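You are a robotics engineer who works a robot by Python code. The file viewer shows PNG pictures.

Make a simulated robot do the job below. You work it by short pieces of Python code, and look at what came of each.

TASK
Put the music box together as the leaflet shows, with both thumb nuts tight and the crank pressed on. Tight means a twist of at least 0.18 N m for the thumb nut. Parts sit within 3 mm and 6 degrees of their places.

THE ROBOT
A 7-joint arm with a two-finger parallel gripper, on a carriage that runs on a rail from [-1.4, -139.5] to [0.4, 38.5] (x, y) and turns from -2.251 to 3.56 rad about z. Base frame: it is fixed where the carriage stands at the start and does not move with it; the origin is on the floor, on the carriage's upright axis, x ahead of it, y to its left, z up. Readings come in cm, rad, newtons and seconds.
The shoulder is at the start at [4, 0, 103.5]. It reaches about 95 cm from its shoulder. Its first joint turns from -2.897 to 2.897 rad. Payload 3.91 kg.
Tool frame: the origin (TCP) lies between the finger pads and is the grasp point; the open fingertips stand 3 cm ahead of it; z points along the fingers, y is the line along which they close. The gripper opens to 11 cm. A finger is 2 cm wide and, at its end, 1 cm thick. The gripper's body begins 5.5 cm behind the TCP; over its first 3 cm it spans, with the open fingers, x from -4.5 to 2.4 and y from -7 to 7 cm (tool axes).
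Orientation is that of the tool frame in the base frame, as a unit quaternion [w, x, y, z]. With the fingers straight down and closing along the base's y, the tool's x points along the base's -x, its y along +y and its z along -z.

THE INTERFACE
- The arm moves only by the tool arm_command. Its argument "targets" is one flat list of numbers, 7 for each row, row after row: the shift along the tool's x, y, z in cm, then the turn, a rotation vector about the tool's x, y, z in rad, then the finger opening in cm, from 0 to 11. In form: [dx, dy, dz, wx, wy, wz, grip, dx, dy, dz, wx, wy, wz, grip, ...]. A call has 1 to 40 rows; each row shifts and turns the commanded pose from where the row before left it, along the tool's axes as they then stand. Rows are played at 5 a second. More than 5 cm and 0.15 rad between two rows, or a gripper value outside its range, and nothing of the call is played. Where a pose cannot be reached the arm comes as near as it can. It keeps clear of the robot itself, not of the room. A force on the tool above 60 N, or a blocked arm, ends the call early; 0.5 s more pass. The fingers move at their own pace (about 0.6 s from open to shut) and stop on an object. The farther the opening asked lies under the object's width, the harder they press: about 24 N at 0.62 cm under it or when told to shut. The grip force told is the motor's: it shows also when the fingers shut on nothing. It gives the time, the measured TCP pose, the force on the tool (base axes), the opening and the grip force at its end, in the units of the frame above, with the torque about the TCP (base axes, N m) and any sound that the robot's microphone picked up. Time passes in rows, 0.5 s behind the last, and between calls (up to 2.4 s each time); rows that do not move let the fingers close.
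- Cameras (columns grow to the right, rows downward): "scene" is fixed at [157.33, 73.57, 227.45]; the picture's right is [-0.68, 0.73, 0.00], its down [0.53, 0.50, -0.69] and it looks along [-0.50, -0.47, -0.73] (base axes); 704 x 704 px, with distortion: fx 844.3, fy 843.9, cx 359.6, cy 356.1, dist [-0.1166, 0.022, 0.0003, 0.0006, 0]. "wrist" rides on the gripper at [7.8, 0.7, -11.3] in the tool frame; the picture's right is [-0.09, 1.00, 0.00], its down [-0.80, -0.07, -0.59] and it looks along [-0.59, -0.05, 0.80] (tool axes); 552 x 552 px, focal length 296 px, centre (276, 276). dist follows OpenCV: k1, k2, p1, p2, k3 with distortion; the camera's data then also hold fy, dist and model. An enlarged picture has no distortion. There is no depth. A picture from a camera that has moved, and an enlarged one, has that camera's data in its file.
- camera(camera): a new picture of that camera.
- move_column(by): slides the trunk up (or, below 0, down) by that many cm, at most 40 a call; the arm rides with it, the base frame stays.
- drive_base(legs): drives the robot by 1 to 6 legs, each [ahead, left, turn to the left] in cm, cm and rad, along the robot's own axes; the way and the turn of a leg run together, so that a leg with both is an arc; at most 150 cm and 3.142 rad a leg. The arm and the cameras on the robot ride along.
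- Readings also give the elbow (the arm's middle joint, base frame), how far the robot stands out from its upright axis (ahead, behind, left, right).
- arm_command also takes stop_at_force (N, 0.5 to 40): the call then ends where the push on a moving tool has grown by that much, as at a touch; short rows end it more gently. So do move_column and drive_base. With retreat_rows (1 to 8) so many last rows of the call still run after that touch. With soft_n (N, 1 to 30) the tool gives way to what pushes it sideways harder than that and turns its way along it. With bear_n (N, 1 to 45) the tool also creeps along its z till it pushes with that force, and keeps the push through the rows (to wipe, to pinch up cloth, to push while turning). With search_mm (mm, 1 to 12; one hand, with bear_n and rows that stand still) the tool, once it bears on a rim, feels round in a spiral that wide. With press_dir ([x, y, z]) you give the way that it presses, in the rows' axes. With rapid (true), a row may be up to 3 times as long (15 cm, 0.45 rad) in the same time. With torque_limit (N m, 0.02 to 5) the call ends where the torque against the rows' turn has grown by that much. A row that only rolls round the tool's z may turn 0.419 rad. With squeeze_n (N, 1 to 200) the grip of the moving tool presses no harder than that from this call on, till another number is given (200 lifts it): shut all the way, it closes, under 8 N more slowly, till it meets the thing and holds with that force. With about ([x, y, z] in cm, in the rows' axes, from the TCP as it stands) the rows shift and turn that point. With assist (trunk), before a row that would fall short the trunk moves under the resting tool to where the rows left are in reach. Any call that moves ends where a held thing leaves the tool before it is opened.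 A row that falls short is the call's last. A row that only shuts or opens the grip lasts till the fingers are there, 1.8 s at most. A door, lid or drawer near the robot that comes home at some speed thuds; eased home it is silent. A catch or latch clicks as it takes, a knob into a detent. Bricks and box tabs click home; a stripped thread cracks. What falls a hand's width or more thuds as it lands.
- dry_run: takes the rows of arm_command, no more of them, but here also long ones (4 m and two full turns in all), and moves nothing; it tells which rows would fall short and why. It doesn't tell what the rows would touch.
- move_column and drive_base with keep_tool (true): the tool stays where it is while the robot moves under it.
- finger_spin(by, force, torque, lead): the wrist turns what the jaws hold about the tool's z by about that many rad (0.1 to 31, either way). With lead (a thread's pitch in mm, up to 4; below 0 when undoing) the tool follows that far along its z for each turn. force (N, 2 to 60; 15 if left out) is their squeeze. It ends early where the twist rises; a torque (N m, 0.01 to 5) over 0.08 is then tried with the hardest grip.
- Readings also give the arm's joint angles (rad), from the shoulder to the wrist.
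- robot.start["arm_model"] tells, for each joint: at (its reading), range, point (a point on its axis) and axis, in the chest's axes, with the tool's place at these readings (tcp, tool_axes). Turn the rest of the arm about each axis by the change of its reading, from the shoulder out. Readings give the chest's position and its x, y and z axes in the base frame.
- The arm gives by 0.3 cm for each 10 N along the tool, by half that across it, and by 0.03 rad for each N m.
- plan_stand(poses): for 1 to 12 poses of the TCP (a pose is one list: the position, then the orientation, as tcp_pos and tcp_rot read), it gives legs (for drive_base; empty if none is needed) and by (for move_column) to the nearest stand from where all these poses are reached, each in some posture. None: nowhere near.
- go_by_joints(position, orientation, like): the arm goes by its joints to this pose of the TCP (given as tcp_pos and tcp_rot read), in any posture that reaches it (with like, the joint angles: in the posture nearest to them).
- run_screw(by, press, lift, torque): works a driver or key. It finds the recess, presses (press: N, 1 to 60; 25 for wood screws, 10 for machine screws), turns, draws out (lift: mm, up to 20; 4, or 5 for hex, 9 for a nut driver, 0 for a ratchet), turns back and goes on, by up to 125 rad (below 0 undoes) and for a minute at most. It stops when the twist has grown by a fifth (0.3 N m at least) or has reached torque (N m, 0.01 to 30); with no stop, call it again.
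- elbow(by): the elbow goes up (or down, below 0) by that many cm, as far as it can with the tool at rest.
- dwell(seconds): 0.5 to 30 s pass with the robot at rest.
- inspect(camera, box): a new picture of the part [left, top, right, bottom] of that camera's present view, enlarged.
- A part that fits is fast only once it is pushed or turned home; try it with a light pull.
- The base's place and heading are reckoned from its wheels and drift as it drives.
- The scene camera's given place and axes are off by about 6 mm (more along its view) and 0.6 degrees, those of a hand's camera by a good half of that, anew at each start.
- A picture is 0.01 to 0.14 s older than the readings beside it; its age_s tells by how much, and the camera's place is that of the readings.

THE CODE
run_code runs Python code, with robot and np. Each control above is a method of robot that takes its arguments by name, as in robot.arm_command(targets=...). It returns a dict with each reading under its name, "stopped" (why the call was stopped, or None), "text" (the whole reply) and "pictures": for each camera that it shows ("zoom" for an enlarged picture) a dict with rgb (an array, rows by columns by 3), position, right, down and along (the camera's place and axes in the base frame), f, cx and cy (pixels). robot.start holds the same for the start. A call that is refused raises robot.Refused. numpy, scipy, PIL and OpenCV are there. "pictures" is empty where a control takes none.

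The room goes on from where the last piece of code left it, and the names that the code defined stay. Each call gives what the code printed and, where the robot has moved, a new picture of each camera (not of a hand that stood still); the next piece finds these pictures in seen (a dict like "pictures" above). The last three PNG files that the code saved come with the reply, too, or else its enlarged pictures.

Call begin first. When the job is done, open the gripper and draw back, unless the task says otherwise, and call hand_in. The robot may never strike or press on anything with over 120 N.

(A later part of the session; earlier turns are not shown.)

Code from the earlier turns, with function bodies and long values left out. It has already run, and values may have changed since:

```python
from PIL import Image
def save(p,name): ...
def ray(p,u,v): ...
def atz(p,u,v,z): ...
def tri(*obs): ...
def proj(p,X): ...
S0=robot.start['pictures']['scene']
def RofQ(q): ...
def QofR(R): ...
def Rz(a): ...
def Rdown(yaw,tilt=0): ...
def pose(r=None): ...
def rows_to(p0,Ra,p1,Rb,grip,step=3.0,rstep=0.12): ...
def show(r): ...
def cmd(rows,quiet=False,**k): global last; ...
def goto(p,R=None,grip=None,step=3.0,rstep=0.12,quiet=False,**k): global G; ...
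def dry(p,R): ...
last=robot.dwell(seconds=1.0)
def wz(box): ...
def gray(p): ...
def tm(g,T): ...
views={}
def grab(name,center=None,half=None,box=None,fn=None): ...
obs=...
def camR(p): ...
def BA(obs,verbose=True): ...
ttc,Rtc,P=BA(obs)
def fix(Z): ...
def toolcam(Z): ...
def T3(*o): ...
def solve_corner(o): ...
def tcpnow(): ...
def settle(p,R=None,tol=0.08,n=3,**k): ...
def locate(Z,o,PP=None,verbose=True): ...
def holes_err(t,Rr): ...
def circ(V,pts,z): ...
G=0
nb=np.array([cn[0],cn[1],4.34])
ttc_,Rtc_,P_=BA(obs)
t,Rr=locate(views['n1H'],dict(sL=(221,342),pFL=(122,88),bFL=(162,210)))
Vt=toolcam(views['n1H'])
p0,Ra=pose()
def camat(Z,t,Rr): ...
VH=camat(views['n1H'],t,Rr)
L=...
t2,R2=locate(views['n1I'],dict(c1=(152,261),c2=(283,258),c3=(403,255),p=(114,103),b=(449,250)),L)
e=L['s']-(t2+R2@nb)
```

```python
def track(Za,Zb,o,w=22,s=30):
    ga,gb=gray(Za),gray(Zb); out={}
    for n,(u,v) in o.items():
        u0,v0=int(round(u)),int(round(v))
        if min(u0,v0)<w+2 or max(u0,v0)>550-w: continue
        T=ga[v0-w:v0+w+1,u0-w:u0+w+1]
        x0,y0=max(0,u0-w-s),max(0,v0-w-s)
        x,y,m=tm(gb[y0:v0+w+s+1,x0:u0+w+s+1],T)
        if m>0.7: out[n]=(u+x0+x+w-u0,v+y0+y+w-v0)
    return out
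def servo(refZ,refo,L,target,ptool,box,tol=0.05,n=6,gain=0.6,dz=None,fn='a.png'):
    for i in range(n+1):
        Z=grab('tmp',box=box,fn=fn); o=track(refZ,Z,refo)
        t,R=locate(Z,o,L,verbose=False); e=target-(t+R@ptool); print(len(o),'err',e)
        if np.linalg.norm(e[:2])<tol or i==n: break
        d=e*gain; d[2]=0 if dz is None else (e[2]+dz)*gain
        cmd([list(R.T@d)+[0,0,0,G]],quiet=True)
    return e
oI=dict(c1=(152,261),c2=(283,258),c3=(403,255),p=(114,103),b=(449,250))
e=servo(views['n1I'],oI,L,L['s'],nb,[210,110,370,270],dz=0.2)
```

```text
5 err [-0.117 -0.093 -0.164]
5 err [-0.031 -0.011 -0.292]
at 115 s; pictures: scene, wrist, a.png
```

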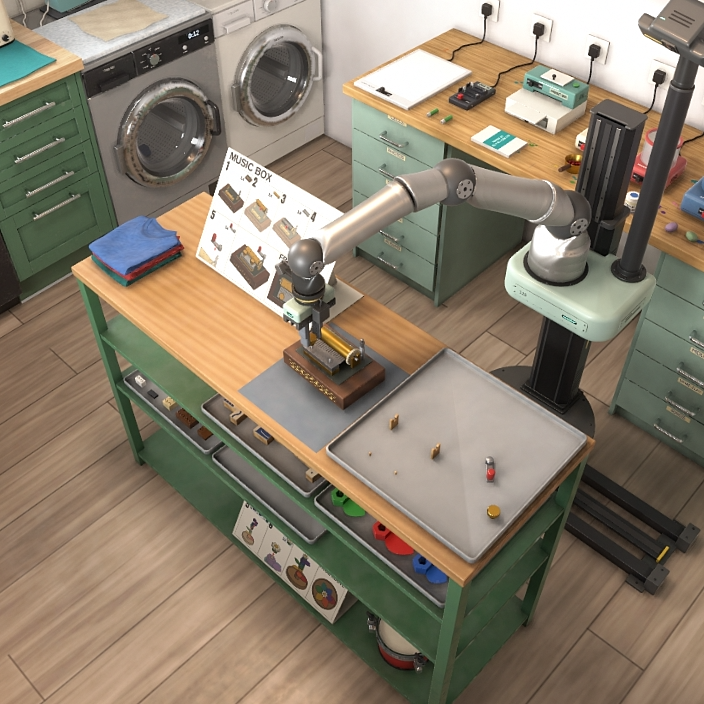

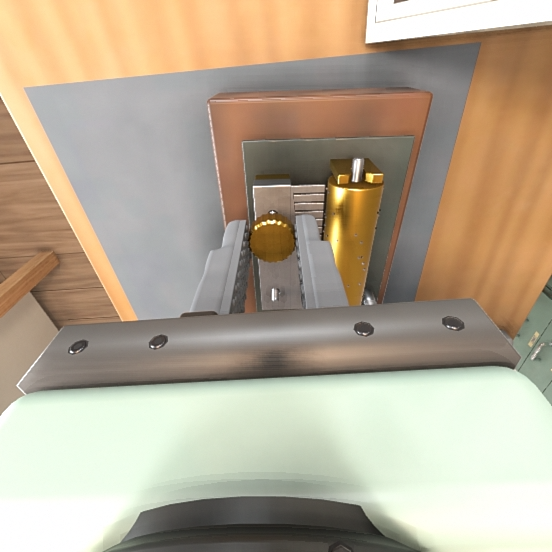

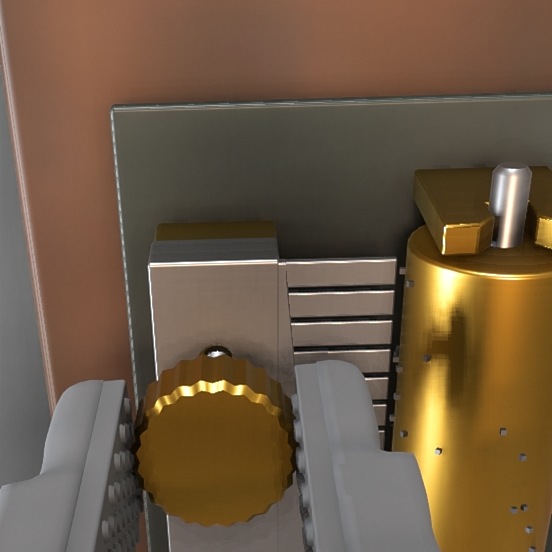

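```python
cmd([[0,0,0.1,0,0,0,0]]*12,stop_at_force=3); print(tcpnow())
e=servo(views['n1I'],oI,L,L['s'],nb,[210,110,370,270],n=0)
save(robot.inspect(camera='scene',box=[290,315,340,365])['pictures']['zoom'],'b.png')
```

```text
t 117.4 p [ 69.37 -21.8   96.27] yaw 1.5736 z [ 0.    -0.006 -1.   ] F [-0.3, 0.1, 0.7] T [0.01, 0.01, -0.01] open 2.4 gf 14.1 stop stopped in row 10: the force on the tool changed by as much as was asked; the commanded pose now lies on the row's line, as far along as the tool got
[ 69.398 -21.718  96.286]
5 err [-0.017 -0.022  0.583]
at 117 s; pictures: scene, wrist, a.png, b.png
```

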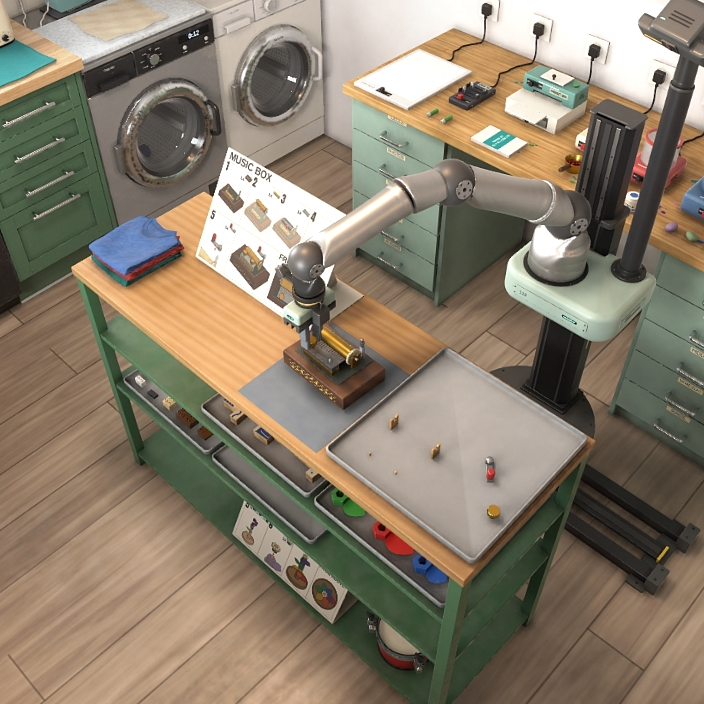

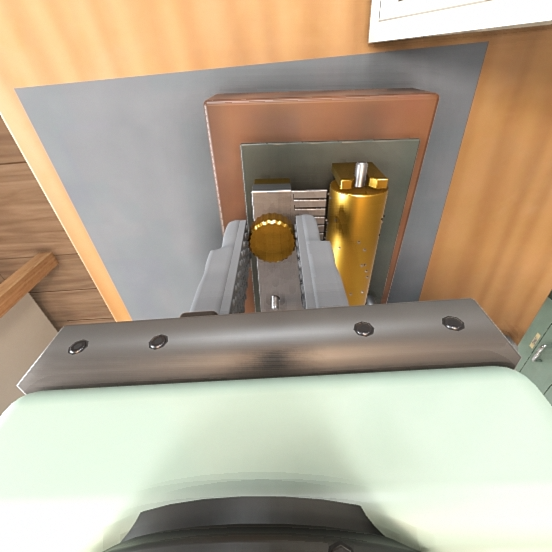

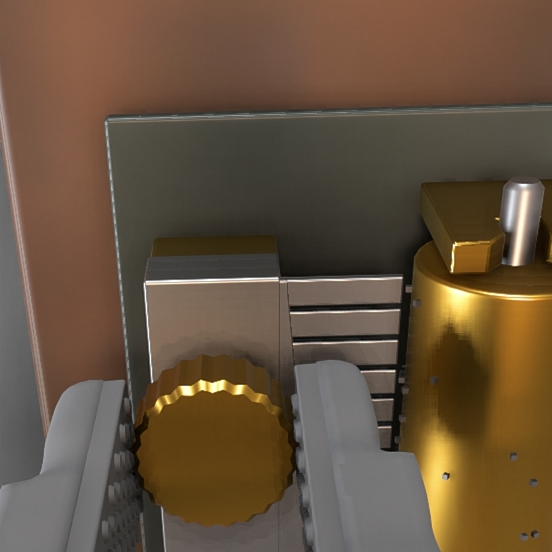

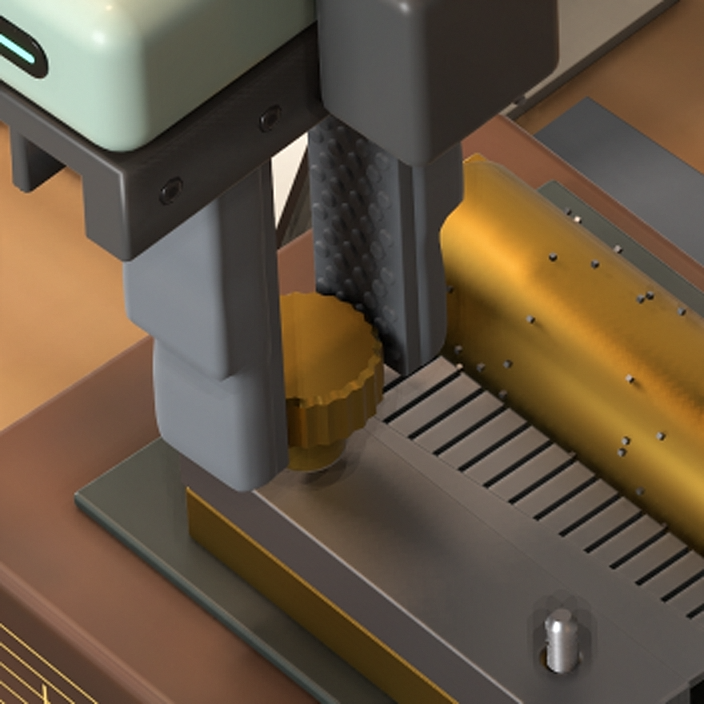

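```python
cmd([[0,0,0,0,0,0,0]]*3,bear_n=3); print(tcpnow())
for i in range(3):
    cmd([[0,0,0,0,0,0.26,0]]*6,bear_n=3,torque_limit=0.12); print(tcpnow())
    if last['stopped']: break
print(last['text'])
save(robot.inspect(camera='scene',box=[290,315,340,365])['pictures']['zoom'],'b.png')
```

```text
t 118.2 p [ 69.36 -21.8   96.27] yaw 1.5708 z [ 0.003 -0.003 -1.   ] F [1.6, 2.5, 3.7] T [0.02, 0.03, -0.03] open 2.4 gf 13.9 stop None
[ 69.41  -21.703  96.298]
t 119.8 p [ 69.37 -21.83  96.24] yaw 0.0080 z [ 0.004  0.004 -1.   ] F [0.8, 3.1, 1.9] T [-0.03, -0.1, 0.01] open 2.4 gf 13.5 stop None
[ 69.432 -21.74   96.293]
t 121.5 p [ 69.43 -21.68  96.24] yaw -1.5510 z [ 0.003  0.    -1.   ] F [2.4, 2.0, 1.9] T [0.11, -0.12, 0.03] open 2.4 gf 13.2 stop None
[ 69.39  -21.753  96.317]
t 123.1 p [ 69.42 -21.68  96.21] yaw -3.1156 z [ 0.002  0.002 -1.   ] F [0.3, 1.3, 3.4] T [0.03, -0.02, 0.02] open 2.4 gf 13.6 stop None
[ 69.456 -21.707  96.251]
time_s: 123.1
tcp_pos: [69.42, -21.68, 96.21]
tcp_rot: [-0.001, 1.0, 0.013, 0.001]
force: [0.3, 1.3, 3.4]
wrist_torque: [0.03, -0.02, 0.02]
opening: 2.4
grip_force: 13.6
joint angles: [0.089, 1.012, -0.579, 0.878, 0.497, 1.361, 2.581]
elbow: [37.57, -5.29, 120.9]
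joints allow a turn about the tool's z of: [0.524, -6.109]
trunk travel left (down, up): [-48.0, 11.0]
robot x, y, heading: [0.04, 0.1, 0.004]
stands out: [79.7, 20.9, 59.6, 160.6]
chest position: [-0.0, 0.03, 103.49]
chest axes: [[1.0, -0.0001, 0.0001], [0.0001, 1.0, -0.0001], [-0.0001, 0.0001, 1.0]]
at 123 s; pictures: scene, wrist, b.png
```

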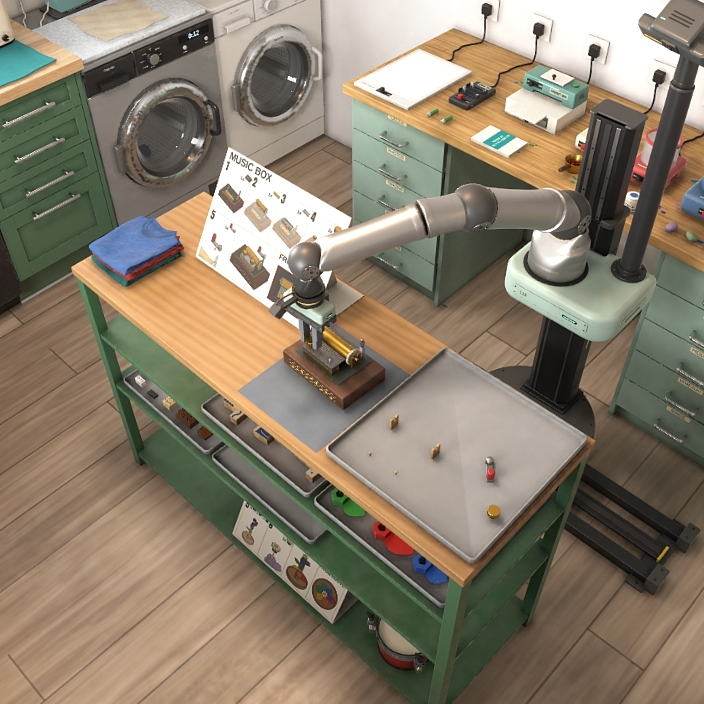

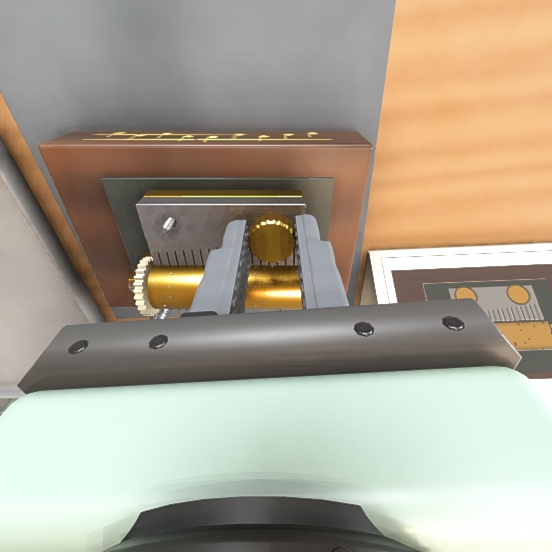

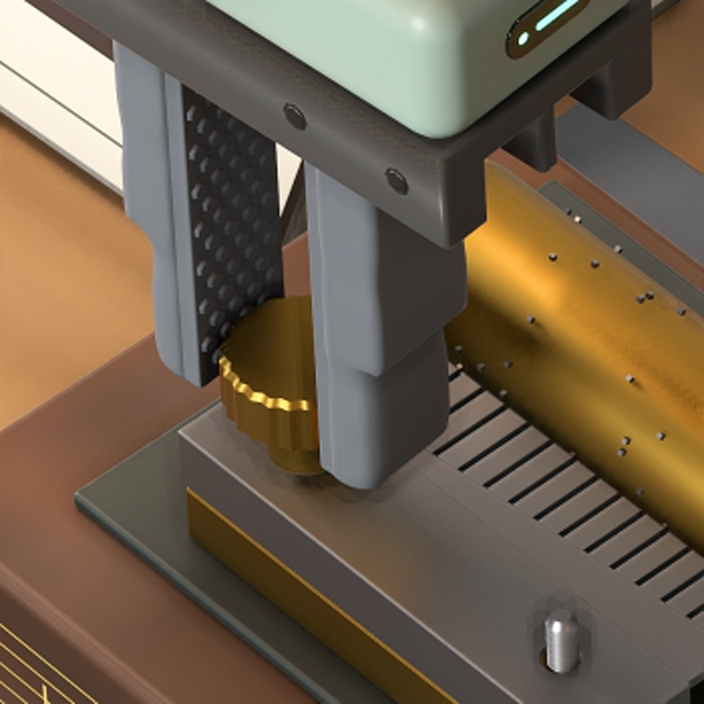

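```python
last=robot.finger_spin(by=18,force=12,torque=0.08,lead=0.8); print(last['text'])
save(robot.inspect(camera='scene',box=[290,315,340,365])['pictures']['zoom'],'b.png')
```

```text
time_s: 185.3
tcp_pos: [69.54, -21.85, 96.08]
tcp_rot: [-0.007, 0.907, 0.422, 0.006]
force: [-0.1, 0.4, 0.3]
mean force: [-0.2, 0.02, 0.04]
wrist_torque: [0.0, -0.01, -0.03]
opening: 3.84
grip_force: 0.2
joint angles: [0.173, 0.981, -0.37, 0.878, 0.332, 1.33, 1.803]
elbow: [36.66, -7.27, 121.82]
trunk travel left (down, up): [-48.0, 11.0]
robot x, y, heading: [0.04, 0.1, 0.004]
stands out: [77.5, 20.9, 59.6, 160.6]
chest position: [0.01, 0.02, 103.49]
chest axes: [[1.0, 0.0, 0.0], [0.0, 1.0, 0.0], [0.0, 0.0, 1.0]]
fingers rolled: 17.994
strokes: 7
at 185 s; pictures: scene, wrist, b.png
```

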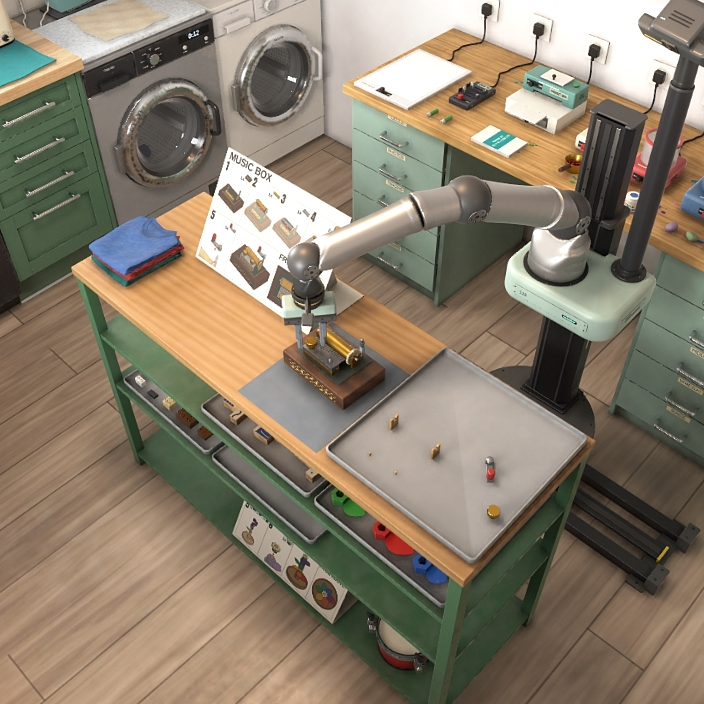

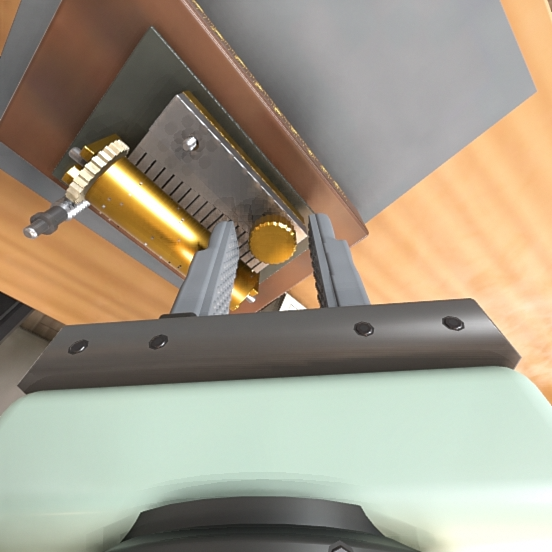

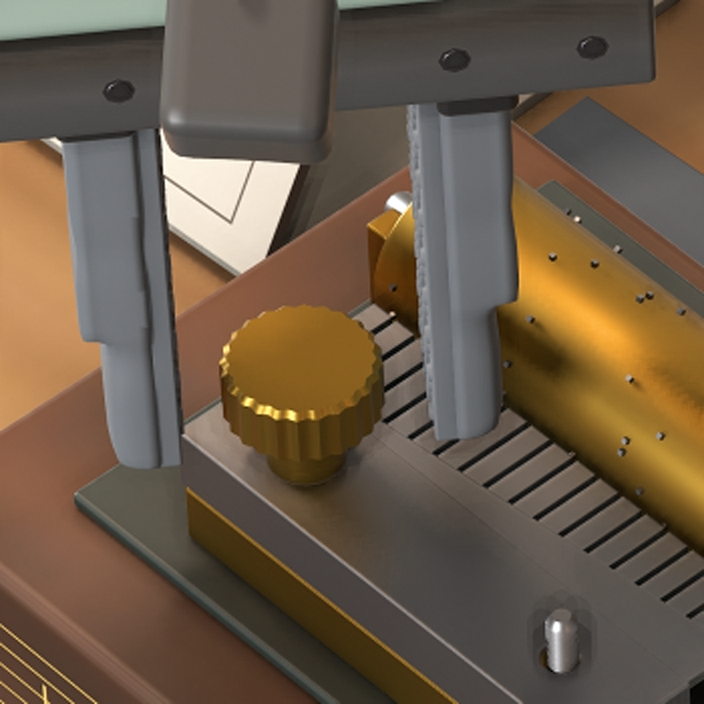

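```python
last=robot.finger_spin(by=25,force=12,torque=0.08,lead=0.8); print(last['text'])
save(robot.inspect(camera='scene',box=[290,315,340,365])['pictures']['zoom'],'b.png')
```

```text
time_s: 206.3
tcp_pos: [69.47, -22.01, 95.84]
tcp_rot: [0.001, 0.324, 0.946, 0.008]
force: [-0.5, -0.8, -0.1]
mean force: [-0.1, -0.05, 0.08]
wrist_torque: [0.0, 0.01, -0.01]
opening: 3.78
grip_force: 0.0
joint angles: [0.293, 0.96, -0.077, 0.88, 0.08, 1.304, 0.3]
elbow: [35.9, -9.88, 122.18]
trunk travel left (down, up): [-48.0, 11.0]
robot x, y, heading: [0.04, 0.1, 0.004]
stands out: [74.8, 20.9, 59.6, 160.6]
chest position: [0.01, 0.02, 103.49]
chest axes: [[1.0, 0.0, 0.0], [0.0, 1.0, 0.0], [0.0, 0.0, 1.0]]
fingers rolled: 2.007
strokes: 3
stopped: the twist at the wrist rose to the torque asked for
at 206 s; pictures: scene, wrist, b.png
```

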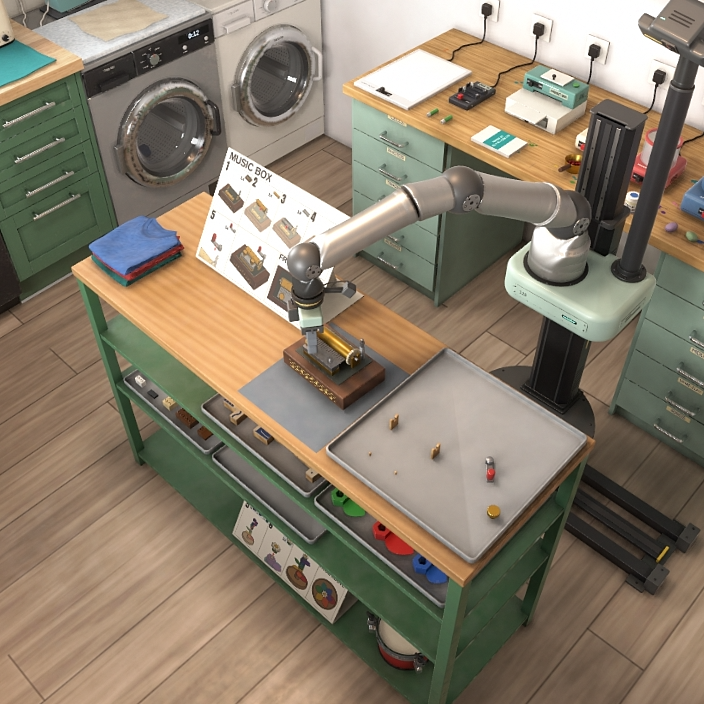

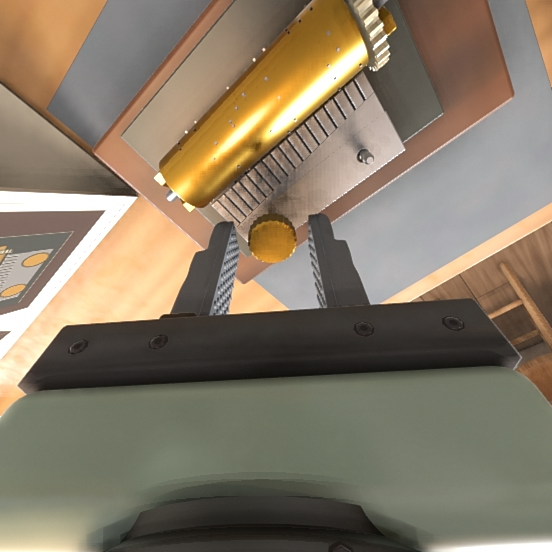

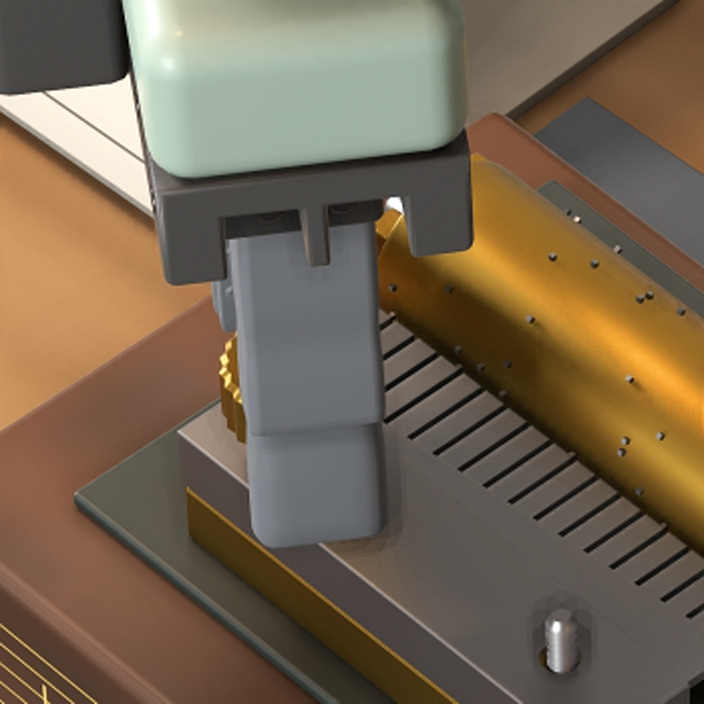

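```python
G=3.8
show(last); print(tcpnow())
Z=grab('n1J',box=[210,180,330,300],fn='a.png')
```

```text
t 206.3 p [ 69.47 -22.01  95.84] yaw -0.6600 z [ 0.007  0.014 -1.   ] F [-0.5, -0.8, -0.1] T [0.0, 0.01, -0.01] open 3.78 gf 0.0 stop the twist at the wrist rose to the torque asked for
[ 69.443 -21.908  95.916]
at 206 s; pictures: a.png
```

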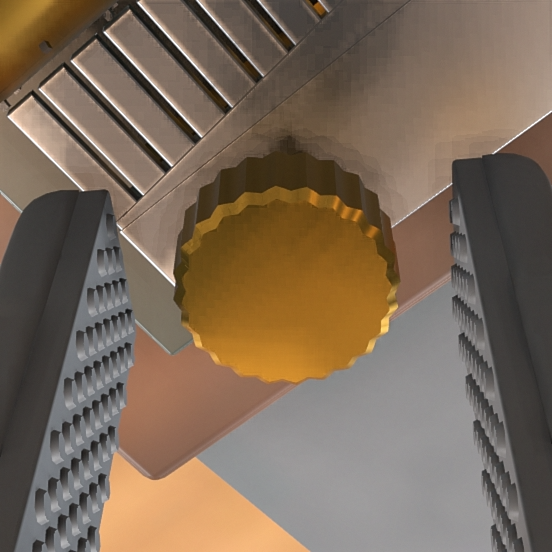

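```python
def tz(n=4):
    global last
    v=[last['wrist_torque'][2]]
    for i in range(n-1):
        last=robot.dwell(seconds=0.5); v.append(last['wrist_torque'][2])
    return np.mean(v)
t0=tz(5); print('zero',t0)
G=0
cmd([[0,0,0,0,0,0,0]]*3,squeeze_n=200); print(tz())
for i in range(8):
    cmd([[0,0,0,0,0,0.02,0]]*2,torque_limit=0.25); T=tz(3); print(i,T)
    if T-t0>0.23 or last['stopped']: break
save(robot.inspect(camera='scene',box=[290,315,340,365])['pictures']['zoom'],'b.png')
```

```text
zero 0.0
t 209.5 p [ 69.47 -22.01  95.84] yaw -0.6600 z [ 0.007  0.014 -1.   ] F [-1.2, 0.5, 0.5] T [-0.01, -0.07, 0.03] open 2.34 gf 24.1 stop None
0.0125
t 211.8 p [ 69.47 -22.01  95.84] yaw -0.6916 z [ 0.008  0.016 -1.   ] F [0.5, 0.5, -0.3] T [-0.03, 0.01, 0.05] open 2.34 gf 23.8 stop None
0 0.04666666666666667
t 213.4 p [ 69.46 -22.02  95.84] yaw -0.7302 z [ 0.008  0.014 -1.   ] F [0.5, 0.5, -0.3] T [0.01, -0.01, 0.06] open 2.34 gf 23.8 stop None
1 0.05333333333333334
t 215.2 p [ 69.46 -22.02  95.84] yaw -0.7733 z [ 0.007  0.012 -1.   ] F [-0.5, -0.6, -0.2] T [0.0, 0.0, 0.08] open 2.34 gf 24.4 stop None
2 0.05333333333333334
t 216.8 p [ 69.46 -22.01  95.84] yaw -0.8101 z [ 0.008  0.014 -1.   ] F [-1.5, -1.0, 0.6] T [0.04, 0.03, 0.09] open 2.34 gf 24.2 stop None
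3 0.06
t 218.5 p [ 69.47 -22.02  95.83] yaw -0.8513 z [ 0.005  0.011 -1.   ] F [-2.1, -1.0, 0.3] T [-0.01, -0.04, 0.13] open 2.34 gf 24.1 stop None
4 0.06
t 220.2 p [ 69.47 -22.02  95.83] yaw -0.8907 z [ 0.006  0.008 -1.   ] F [-0.5, -0.9, 0.2] T [-0.03, 0.0, 0.08] open 2.34 gf 24.6 stop None
5 0.05333333333333334
t 221.9 p [ 69.46 -22.02  95.83] yaw -0.9363 z [ 0.005  0.011 -1.   ] F [2.1, 0.8, -0.2] T [-0.02, 0.04, 0.11] open 2.34 gf 24.3 stop None
6 0.06333333333333332
t 223.4 p [ 69.46 -22.02  95.83] yaw -0.9721 z [ 0.005  0.009 -1.   ] F [2.8, 1.7, 0.4] T [0.0, 0.01, 0.13] open 2.34 gf 24.0 stop None
7 0.08666666666666667
at 224 s; pictures: scene, wrist, b.png
```

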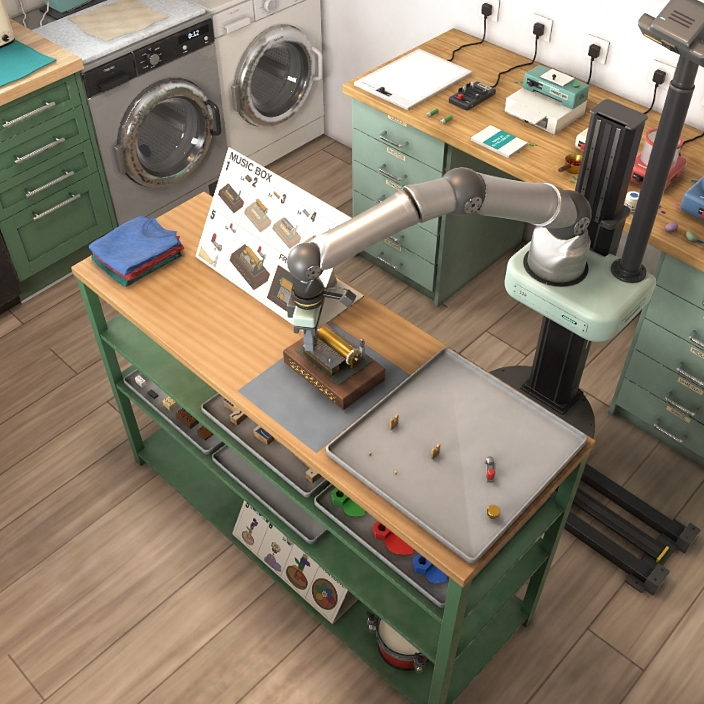

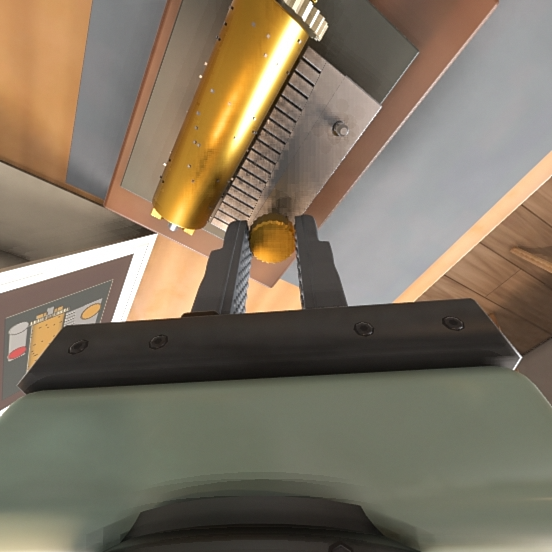

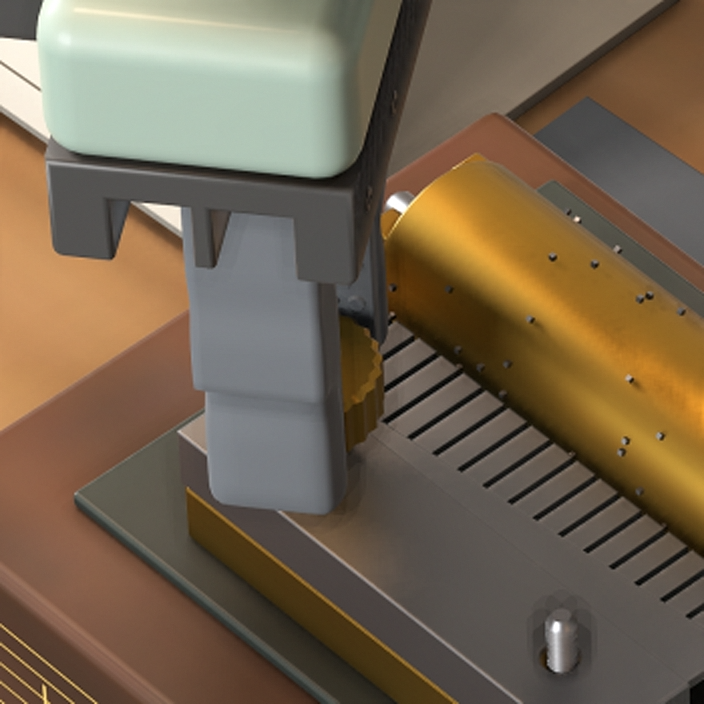

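```python
Za=wz([225,195,320,290])
last=robot.dwell(seconds=2); print('rest',tz(4))
cmd([[0,0,0,0,0,0.04,0]]*30,torque_limit=0.23); print(last['text'])
Zb=wz([225,195,320,290])
Image.fromarray(np.hstack([Za['rgb'],Zb['rgb']])).save('a.png')
save(robot.inspect(camera='scene',box=[290,315,340,365])['pictures']['zoom'],'b.png')
```

```text
rest 0.0275
t 234.7 p [ 69.4  -21.79  95.96] yaw -2.1723 z [ 0.008  0.011 -1.   ] F [-2.0, -1.5, 3.1] T [-0.07, 0.1, 0.25] open 2.34 gf 24.2 stop None
time_s: 234.7
tcp_pos: [69.4, -21.79, 95.96]
tcp_rot: [-0.003, 0.885, 0.466, 0.006]
force: [-2.0, -1.5, 3.1]
wrist_torque: [-0.07, 0.1, 0.25]
opening: 2.34
grip_force: 24.2
joint angles: [0.176, 0.976, -0.354, 0.888, 0.312, 1.316, 1.71]
elbow: [37.03, -7.38, 122.08]
joints allow a turn about the tool's z of: [1.396, -5.061]
trunk travel left (down, up): [-48.0, 11.0]
robot x, y, heading: [0.03, 0.1, 0.004]
stands out: [76.7, 20.9, 59.6, 160.6]
chest position: [-0.02, 0.01, 103.49]
chest axes: [[1.0, 0.0, 0.0003], [0.0, 1.0, 0.0001], [-0.0003, -0.0001, 1.0]]
at 235 s; pictures: scene, wrist, a.png, b.png
```

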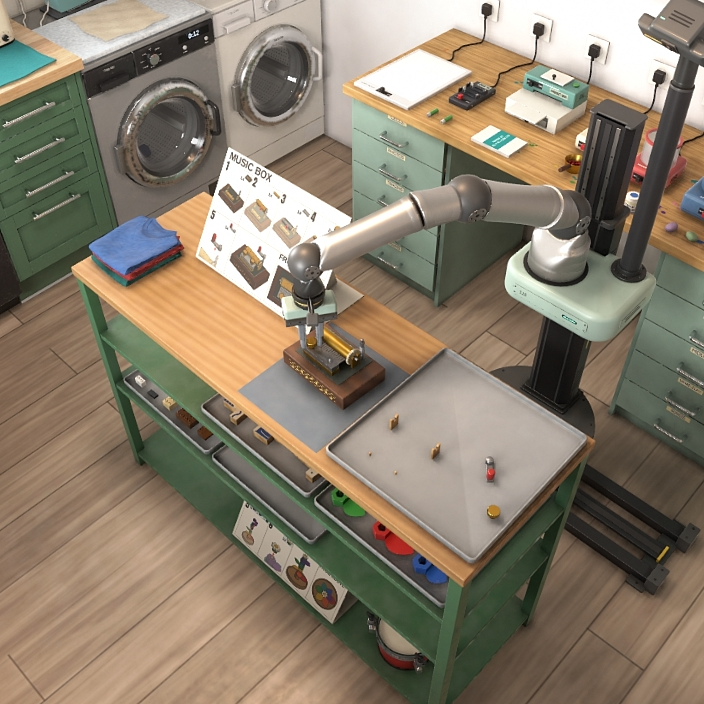

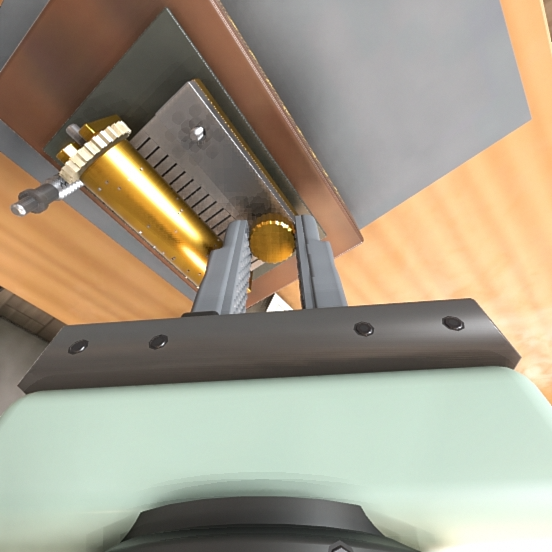

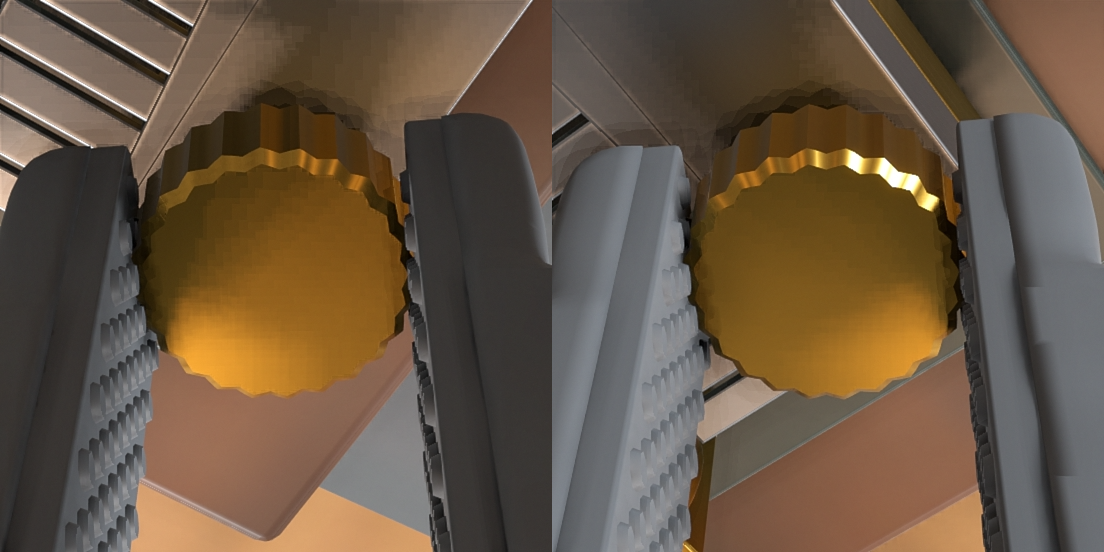

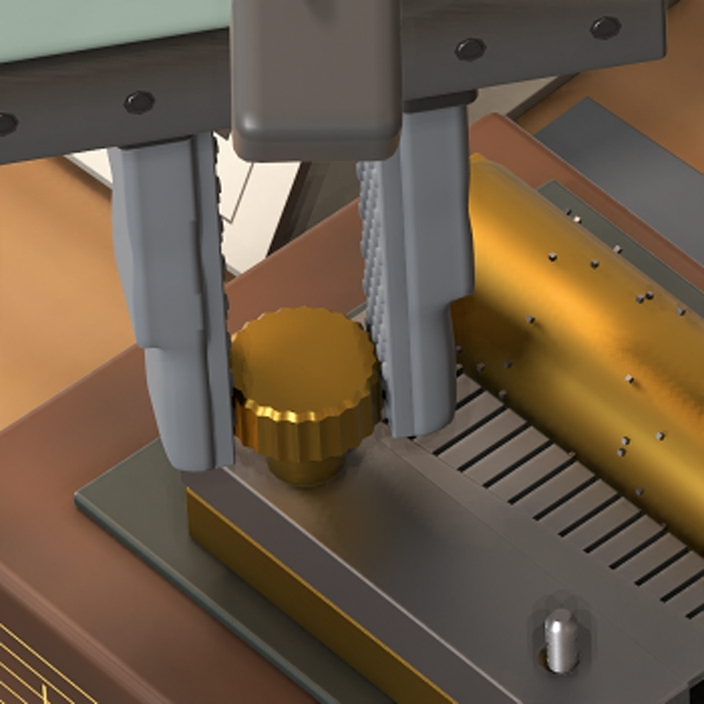

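```python
print('now',tz(3))
cmd([[0,0,0,0,0,0.035,0]]*5,torque_limit=0.25); print([l for l in last['text'].split('\n') if 'sound' in l or 'heard' in l])
Zc=wz([225,195,320,290])
Image.fromarray(np.hstack([Zb['rgb'],Zc['rgb']])).save('a.png')
G=3.8
cmd([[0,0,0,0,0,0,G]]*2)
cmd([[0,0,-1,0,0,0,G]]*3+[[0,0,-2,0,0,0,G]]*2,stop_at_force=6)
save(robot.inspect(camera='scene',box=[290,315,340,365])['pictures']['zoom'],'b.png')
print('nut2',atz(S0,493,510,87.5),'crank',atz(S0,489,460,87),atz(S0,490,472,88))
```

```text
now 0.15
t 237.8 p [ 69.41 -21.78  95.96] yaw -2.3423 z [ 0.005  0.009 -1.   ] F [-2.6, -1.6, 2.9] T [0.0, -0.01, 0.26] open 2.34 gf 24.0 stop None
[]
t 238.6 p [ 69.47 -21.63  95.71] yaw -2.3557 z [ 0.004  0.01  -1.   ] F [-0.1, 1.3, -0.3] T [0.0, 0.01, 0.0] open 3.87 gf 0.1 stop None
t 241.9 p [ 69.38 -21.91 102.93] yaw -2.3575 z [ 0.004  0.01  -1.   ] F [0.5, -0.4, 0.5] T [0.0, -0.02, -0.01] open 3.87 gf 0.0 stop None
nut2 [73.403 30.851 87.5  ] crank [63.94  22.742 87.   ] [66.862 25.072 88.   ]
at 242 s; pictures: scene, wrist, a.png, b.png
```

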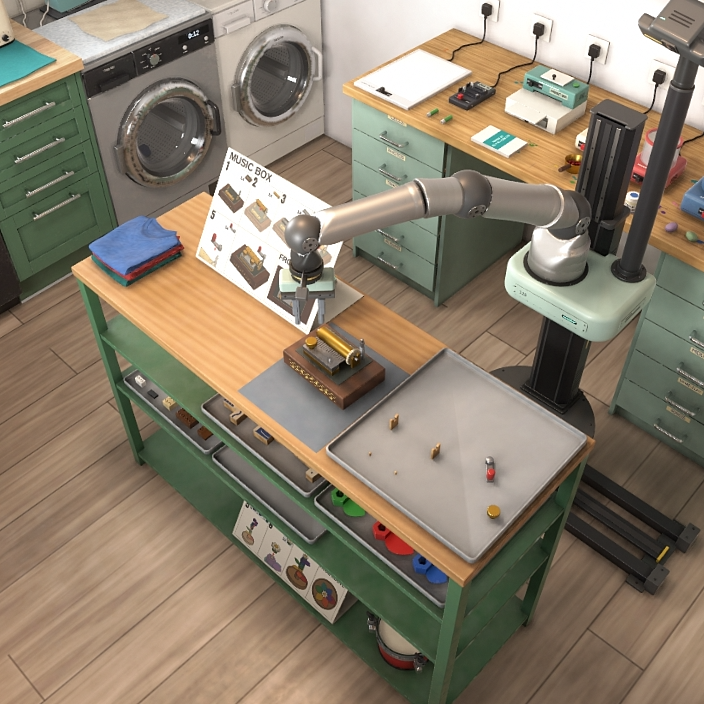

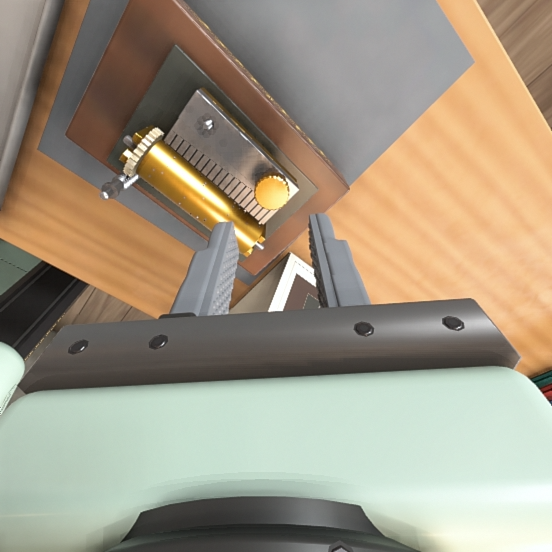

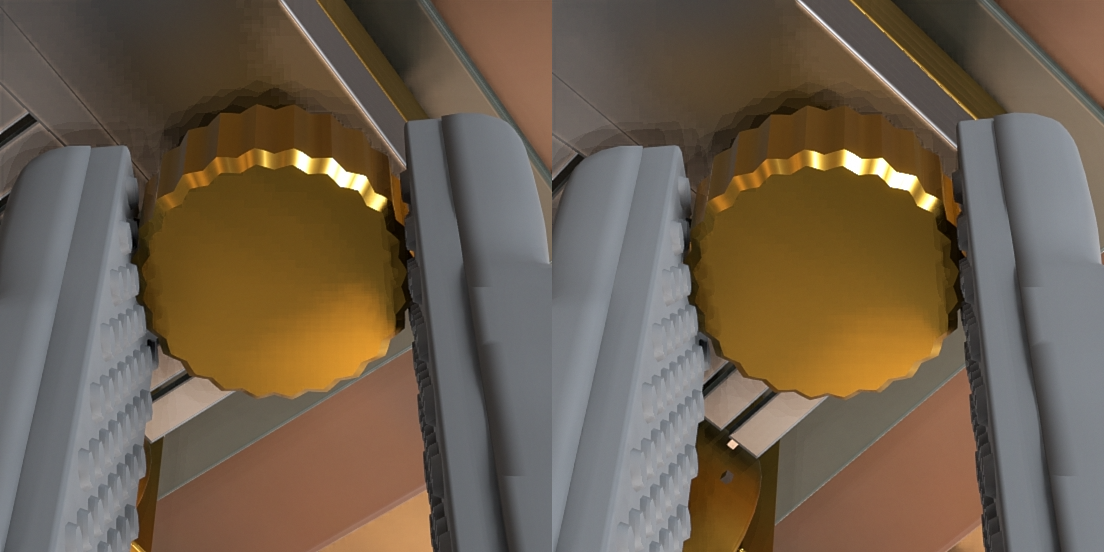

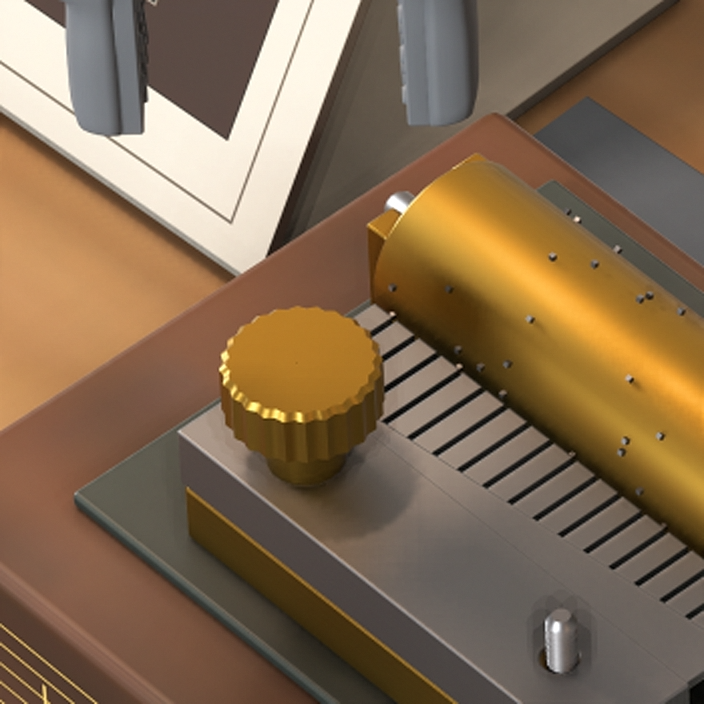

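```python
G=4.5
goto([68,5,103],Rdown(-np.pi/2),step=3)
dry([73.8,32.3,89.5],Rdown(0))
goto([72.5,31,98],Rdown(0),step=3)
Z=grab('n2A',[73.8,32,87.4],60,fn='a.png')
Z=grab('crA',[66,25,87],70,fn='b.png')
```

```text
t 244.1 p [ 68.11   5.01 103.35] yaw -1.5680 z [ 0.004  0.004 -1.   ] F [0.6, 0.0, -0.6] T [-0.02, -0.03, -0.01] open 4.48 gf 0.0 stop None
would fall short: row 10, 11 (row 10: the arm is stretched; short by 2.7 cm and 0.14 rad; no clear posture reaches the last pose from here; it does with the tool turned by [0.367, -0.367, 0.0] rad about the base axes; with assist the robot looks for a place from which the rows are in reach)
t 247.0 p [71.45 26.86 98.67] yaw -0.2507 z [-0.002 -0.002 -1.   ] F [-0.1, -0.6, 0.0] T [-0.02, -0.02, 0.01] open 4.48 gf 0.1 stop None
at 247 s; pictures: scene, wrist, a.png, b.png
```

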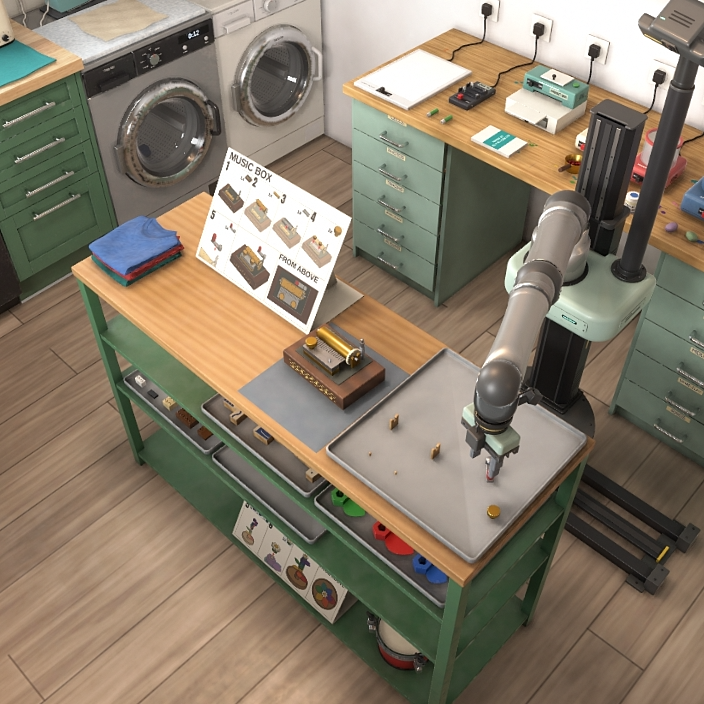

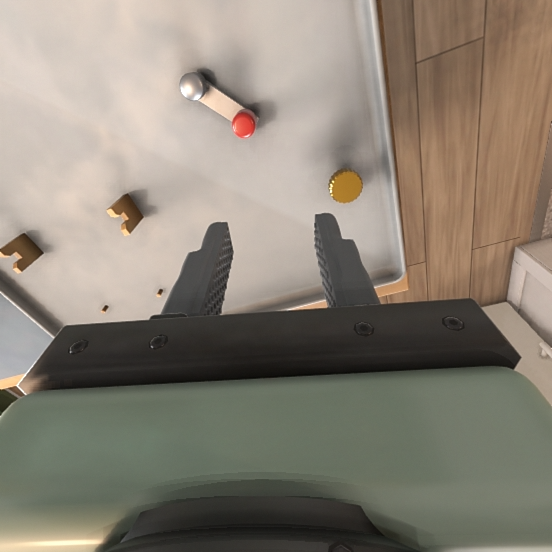

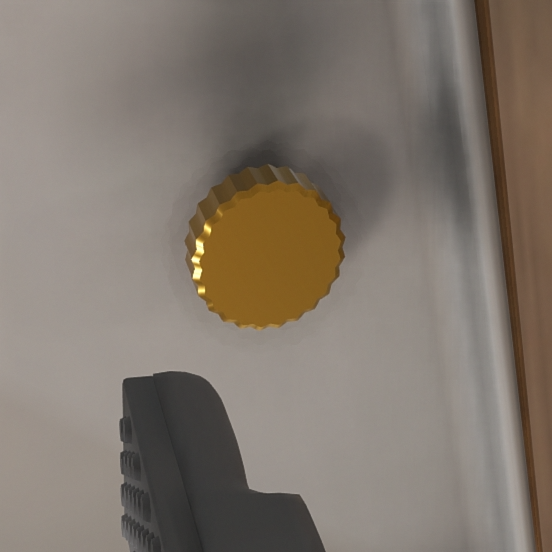

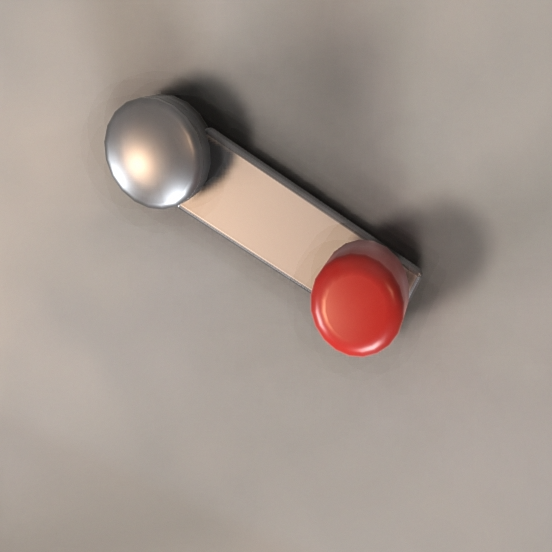

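```python
print(last['text'])
print(circ(fix(views['n2A']),[(203,270),(340,245),(272,188),(262,326)],87.45))
goto([68,24,100],Rdown(-0.25),step=2)
print(last['text'])
```

```text
time_s: 247.0
tcp_pos: [71.45, 26.86, 98.67]
tcp_rot: [-0.001, 0.125, 0.992, -0.001]
force: [-0.1, -0.6, 0.0]
wrist_torque: [-0.02, -0.02, 0.01]
opening: 4.48
grip_force: 0.1
joint angles: [-0.377, 1.253, 0.005, 0.22, -0.003, 1.67, 0.628]
elbow: [38.45, 13.81, 111.86]
out of reach, approached as far as the arm can: row 12 (row 12: the arm is stretched; short by 0.5 cm and 0.035 rad)
joints allow a turn about the tool's z of: [2.443, -3.665]
trunk travel left (down, up): [-48.0, 11.0]
robot x, y, heading: [0.04, 0.1, 0.004]
stands out: [76.7, 20.9, 59.6, 160.6]
chest position: [0.01, 0.03, 103.49]
chest axes: [[1.0, 0.0, 0.0], [0.0, 1.0, -0.0001], [0.0, 0.0001, 1.0]]
(array([73.569, 32.103]), np.float64(1.1550513643189382))
t 248.1 p [68.01 24.03 99.91] yaw -0.2527 z [ 0.  0. -1.] F [-0.1, -0.3, 0.0] T [0.02, 0.02, -0.01] open 4.48 gf 0.0 stop None
time_s: 248.1
tcp_pos: [68.01, 24.03, 99.91]
tcp_rot: [0.0, 0.126, 0.992, 0.0]
force: [-0.1, -0.3, 0.0]
wrist_torque: [0.02, 0.02, -0.01]
opening: 4.48
grip_force: 0.0
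joint angles: [-0.356, 0.913, 0.005, 0.855, -0.002, 1.374, 0.611]
elbow: [34.35, 11.43, 123.75]
joints allow a turn about the tool's z of: [2.618, -3.84]
trunk travel left (down, up): [-48.0, 11.0]
robot x, y, heading: [0.03, 0.1, 0.004]
stands out: [73.1, 20.9, 59.6, 160.6]
chest position: [-0.0, 0.02, 103.49]
chest axes: [[1.0, 0.0, 0.0], [0.0, 1.0, 0.0], [0.0, 0.0, 1.0]]
at 248 s; pictures: scene, wrist
```

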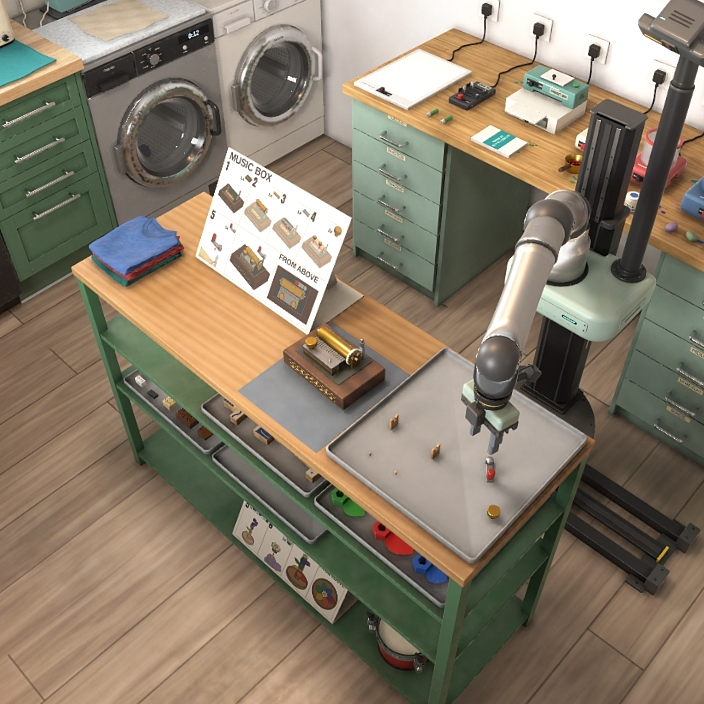

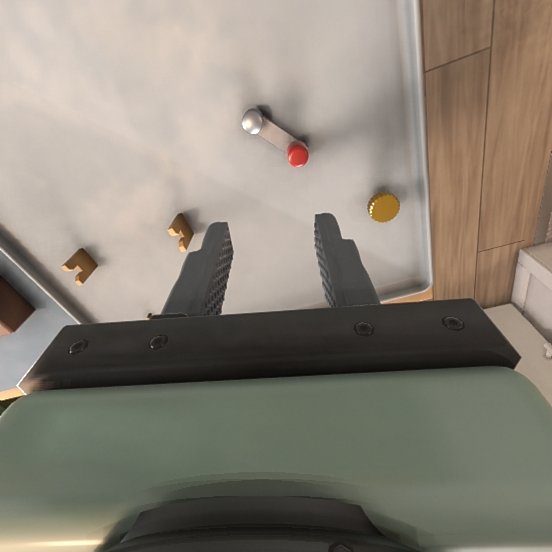

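```python
last=robot.drive_base(legs=[[0.2,22,0]],keep_tool=True); print(last['text'])
dry([73.8,32.3,89.5],Rdown(-0.25))
```

```text
time_s: 253.1
tcp_pos: [68.11, 24.64, 99.88]
tcp_rot: [0.0, 0.122, 0.993, 0.001]
force: [-0.6, 0.3, -0.3]
wrist_torque: [-0.02, 0.0, 0.0]
opening: 4.48
grip_force: 0.2
joint angles: [-0.04, 0.75, -0.016, 1.155, 0.012, 1.236, 0.276]
elbow: [33.1, 23.57, 128.7]
trunk travel left (down, up): [-48.0, 11.0]
robot x, y, heading: [0.3, 21.77, 0.007]
stands out: [72.7, 20.9, 37.5, 182.9]
chest position: [0.33, 22.19, 103.49]
chest axes: [[1.0, 0.0062, 0.0], [-0.0062, 1.0, -0.0002], [0.0, 0.0002, 1.0]]
every row is in reach
at 253 s; pictures: scene, wrist
```

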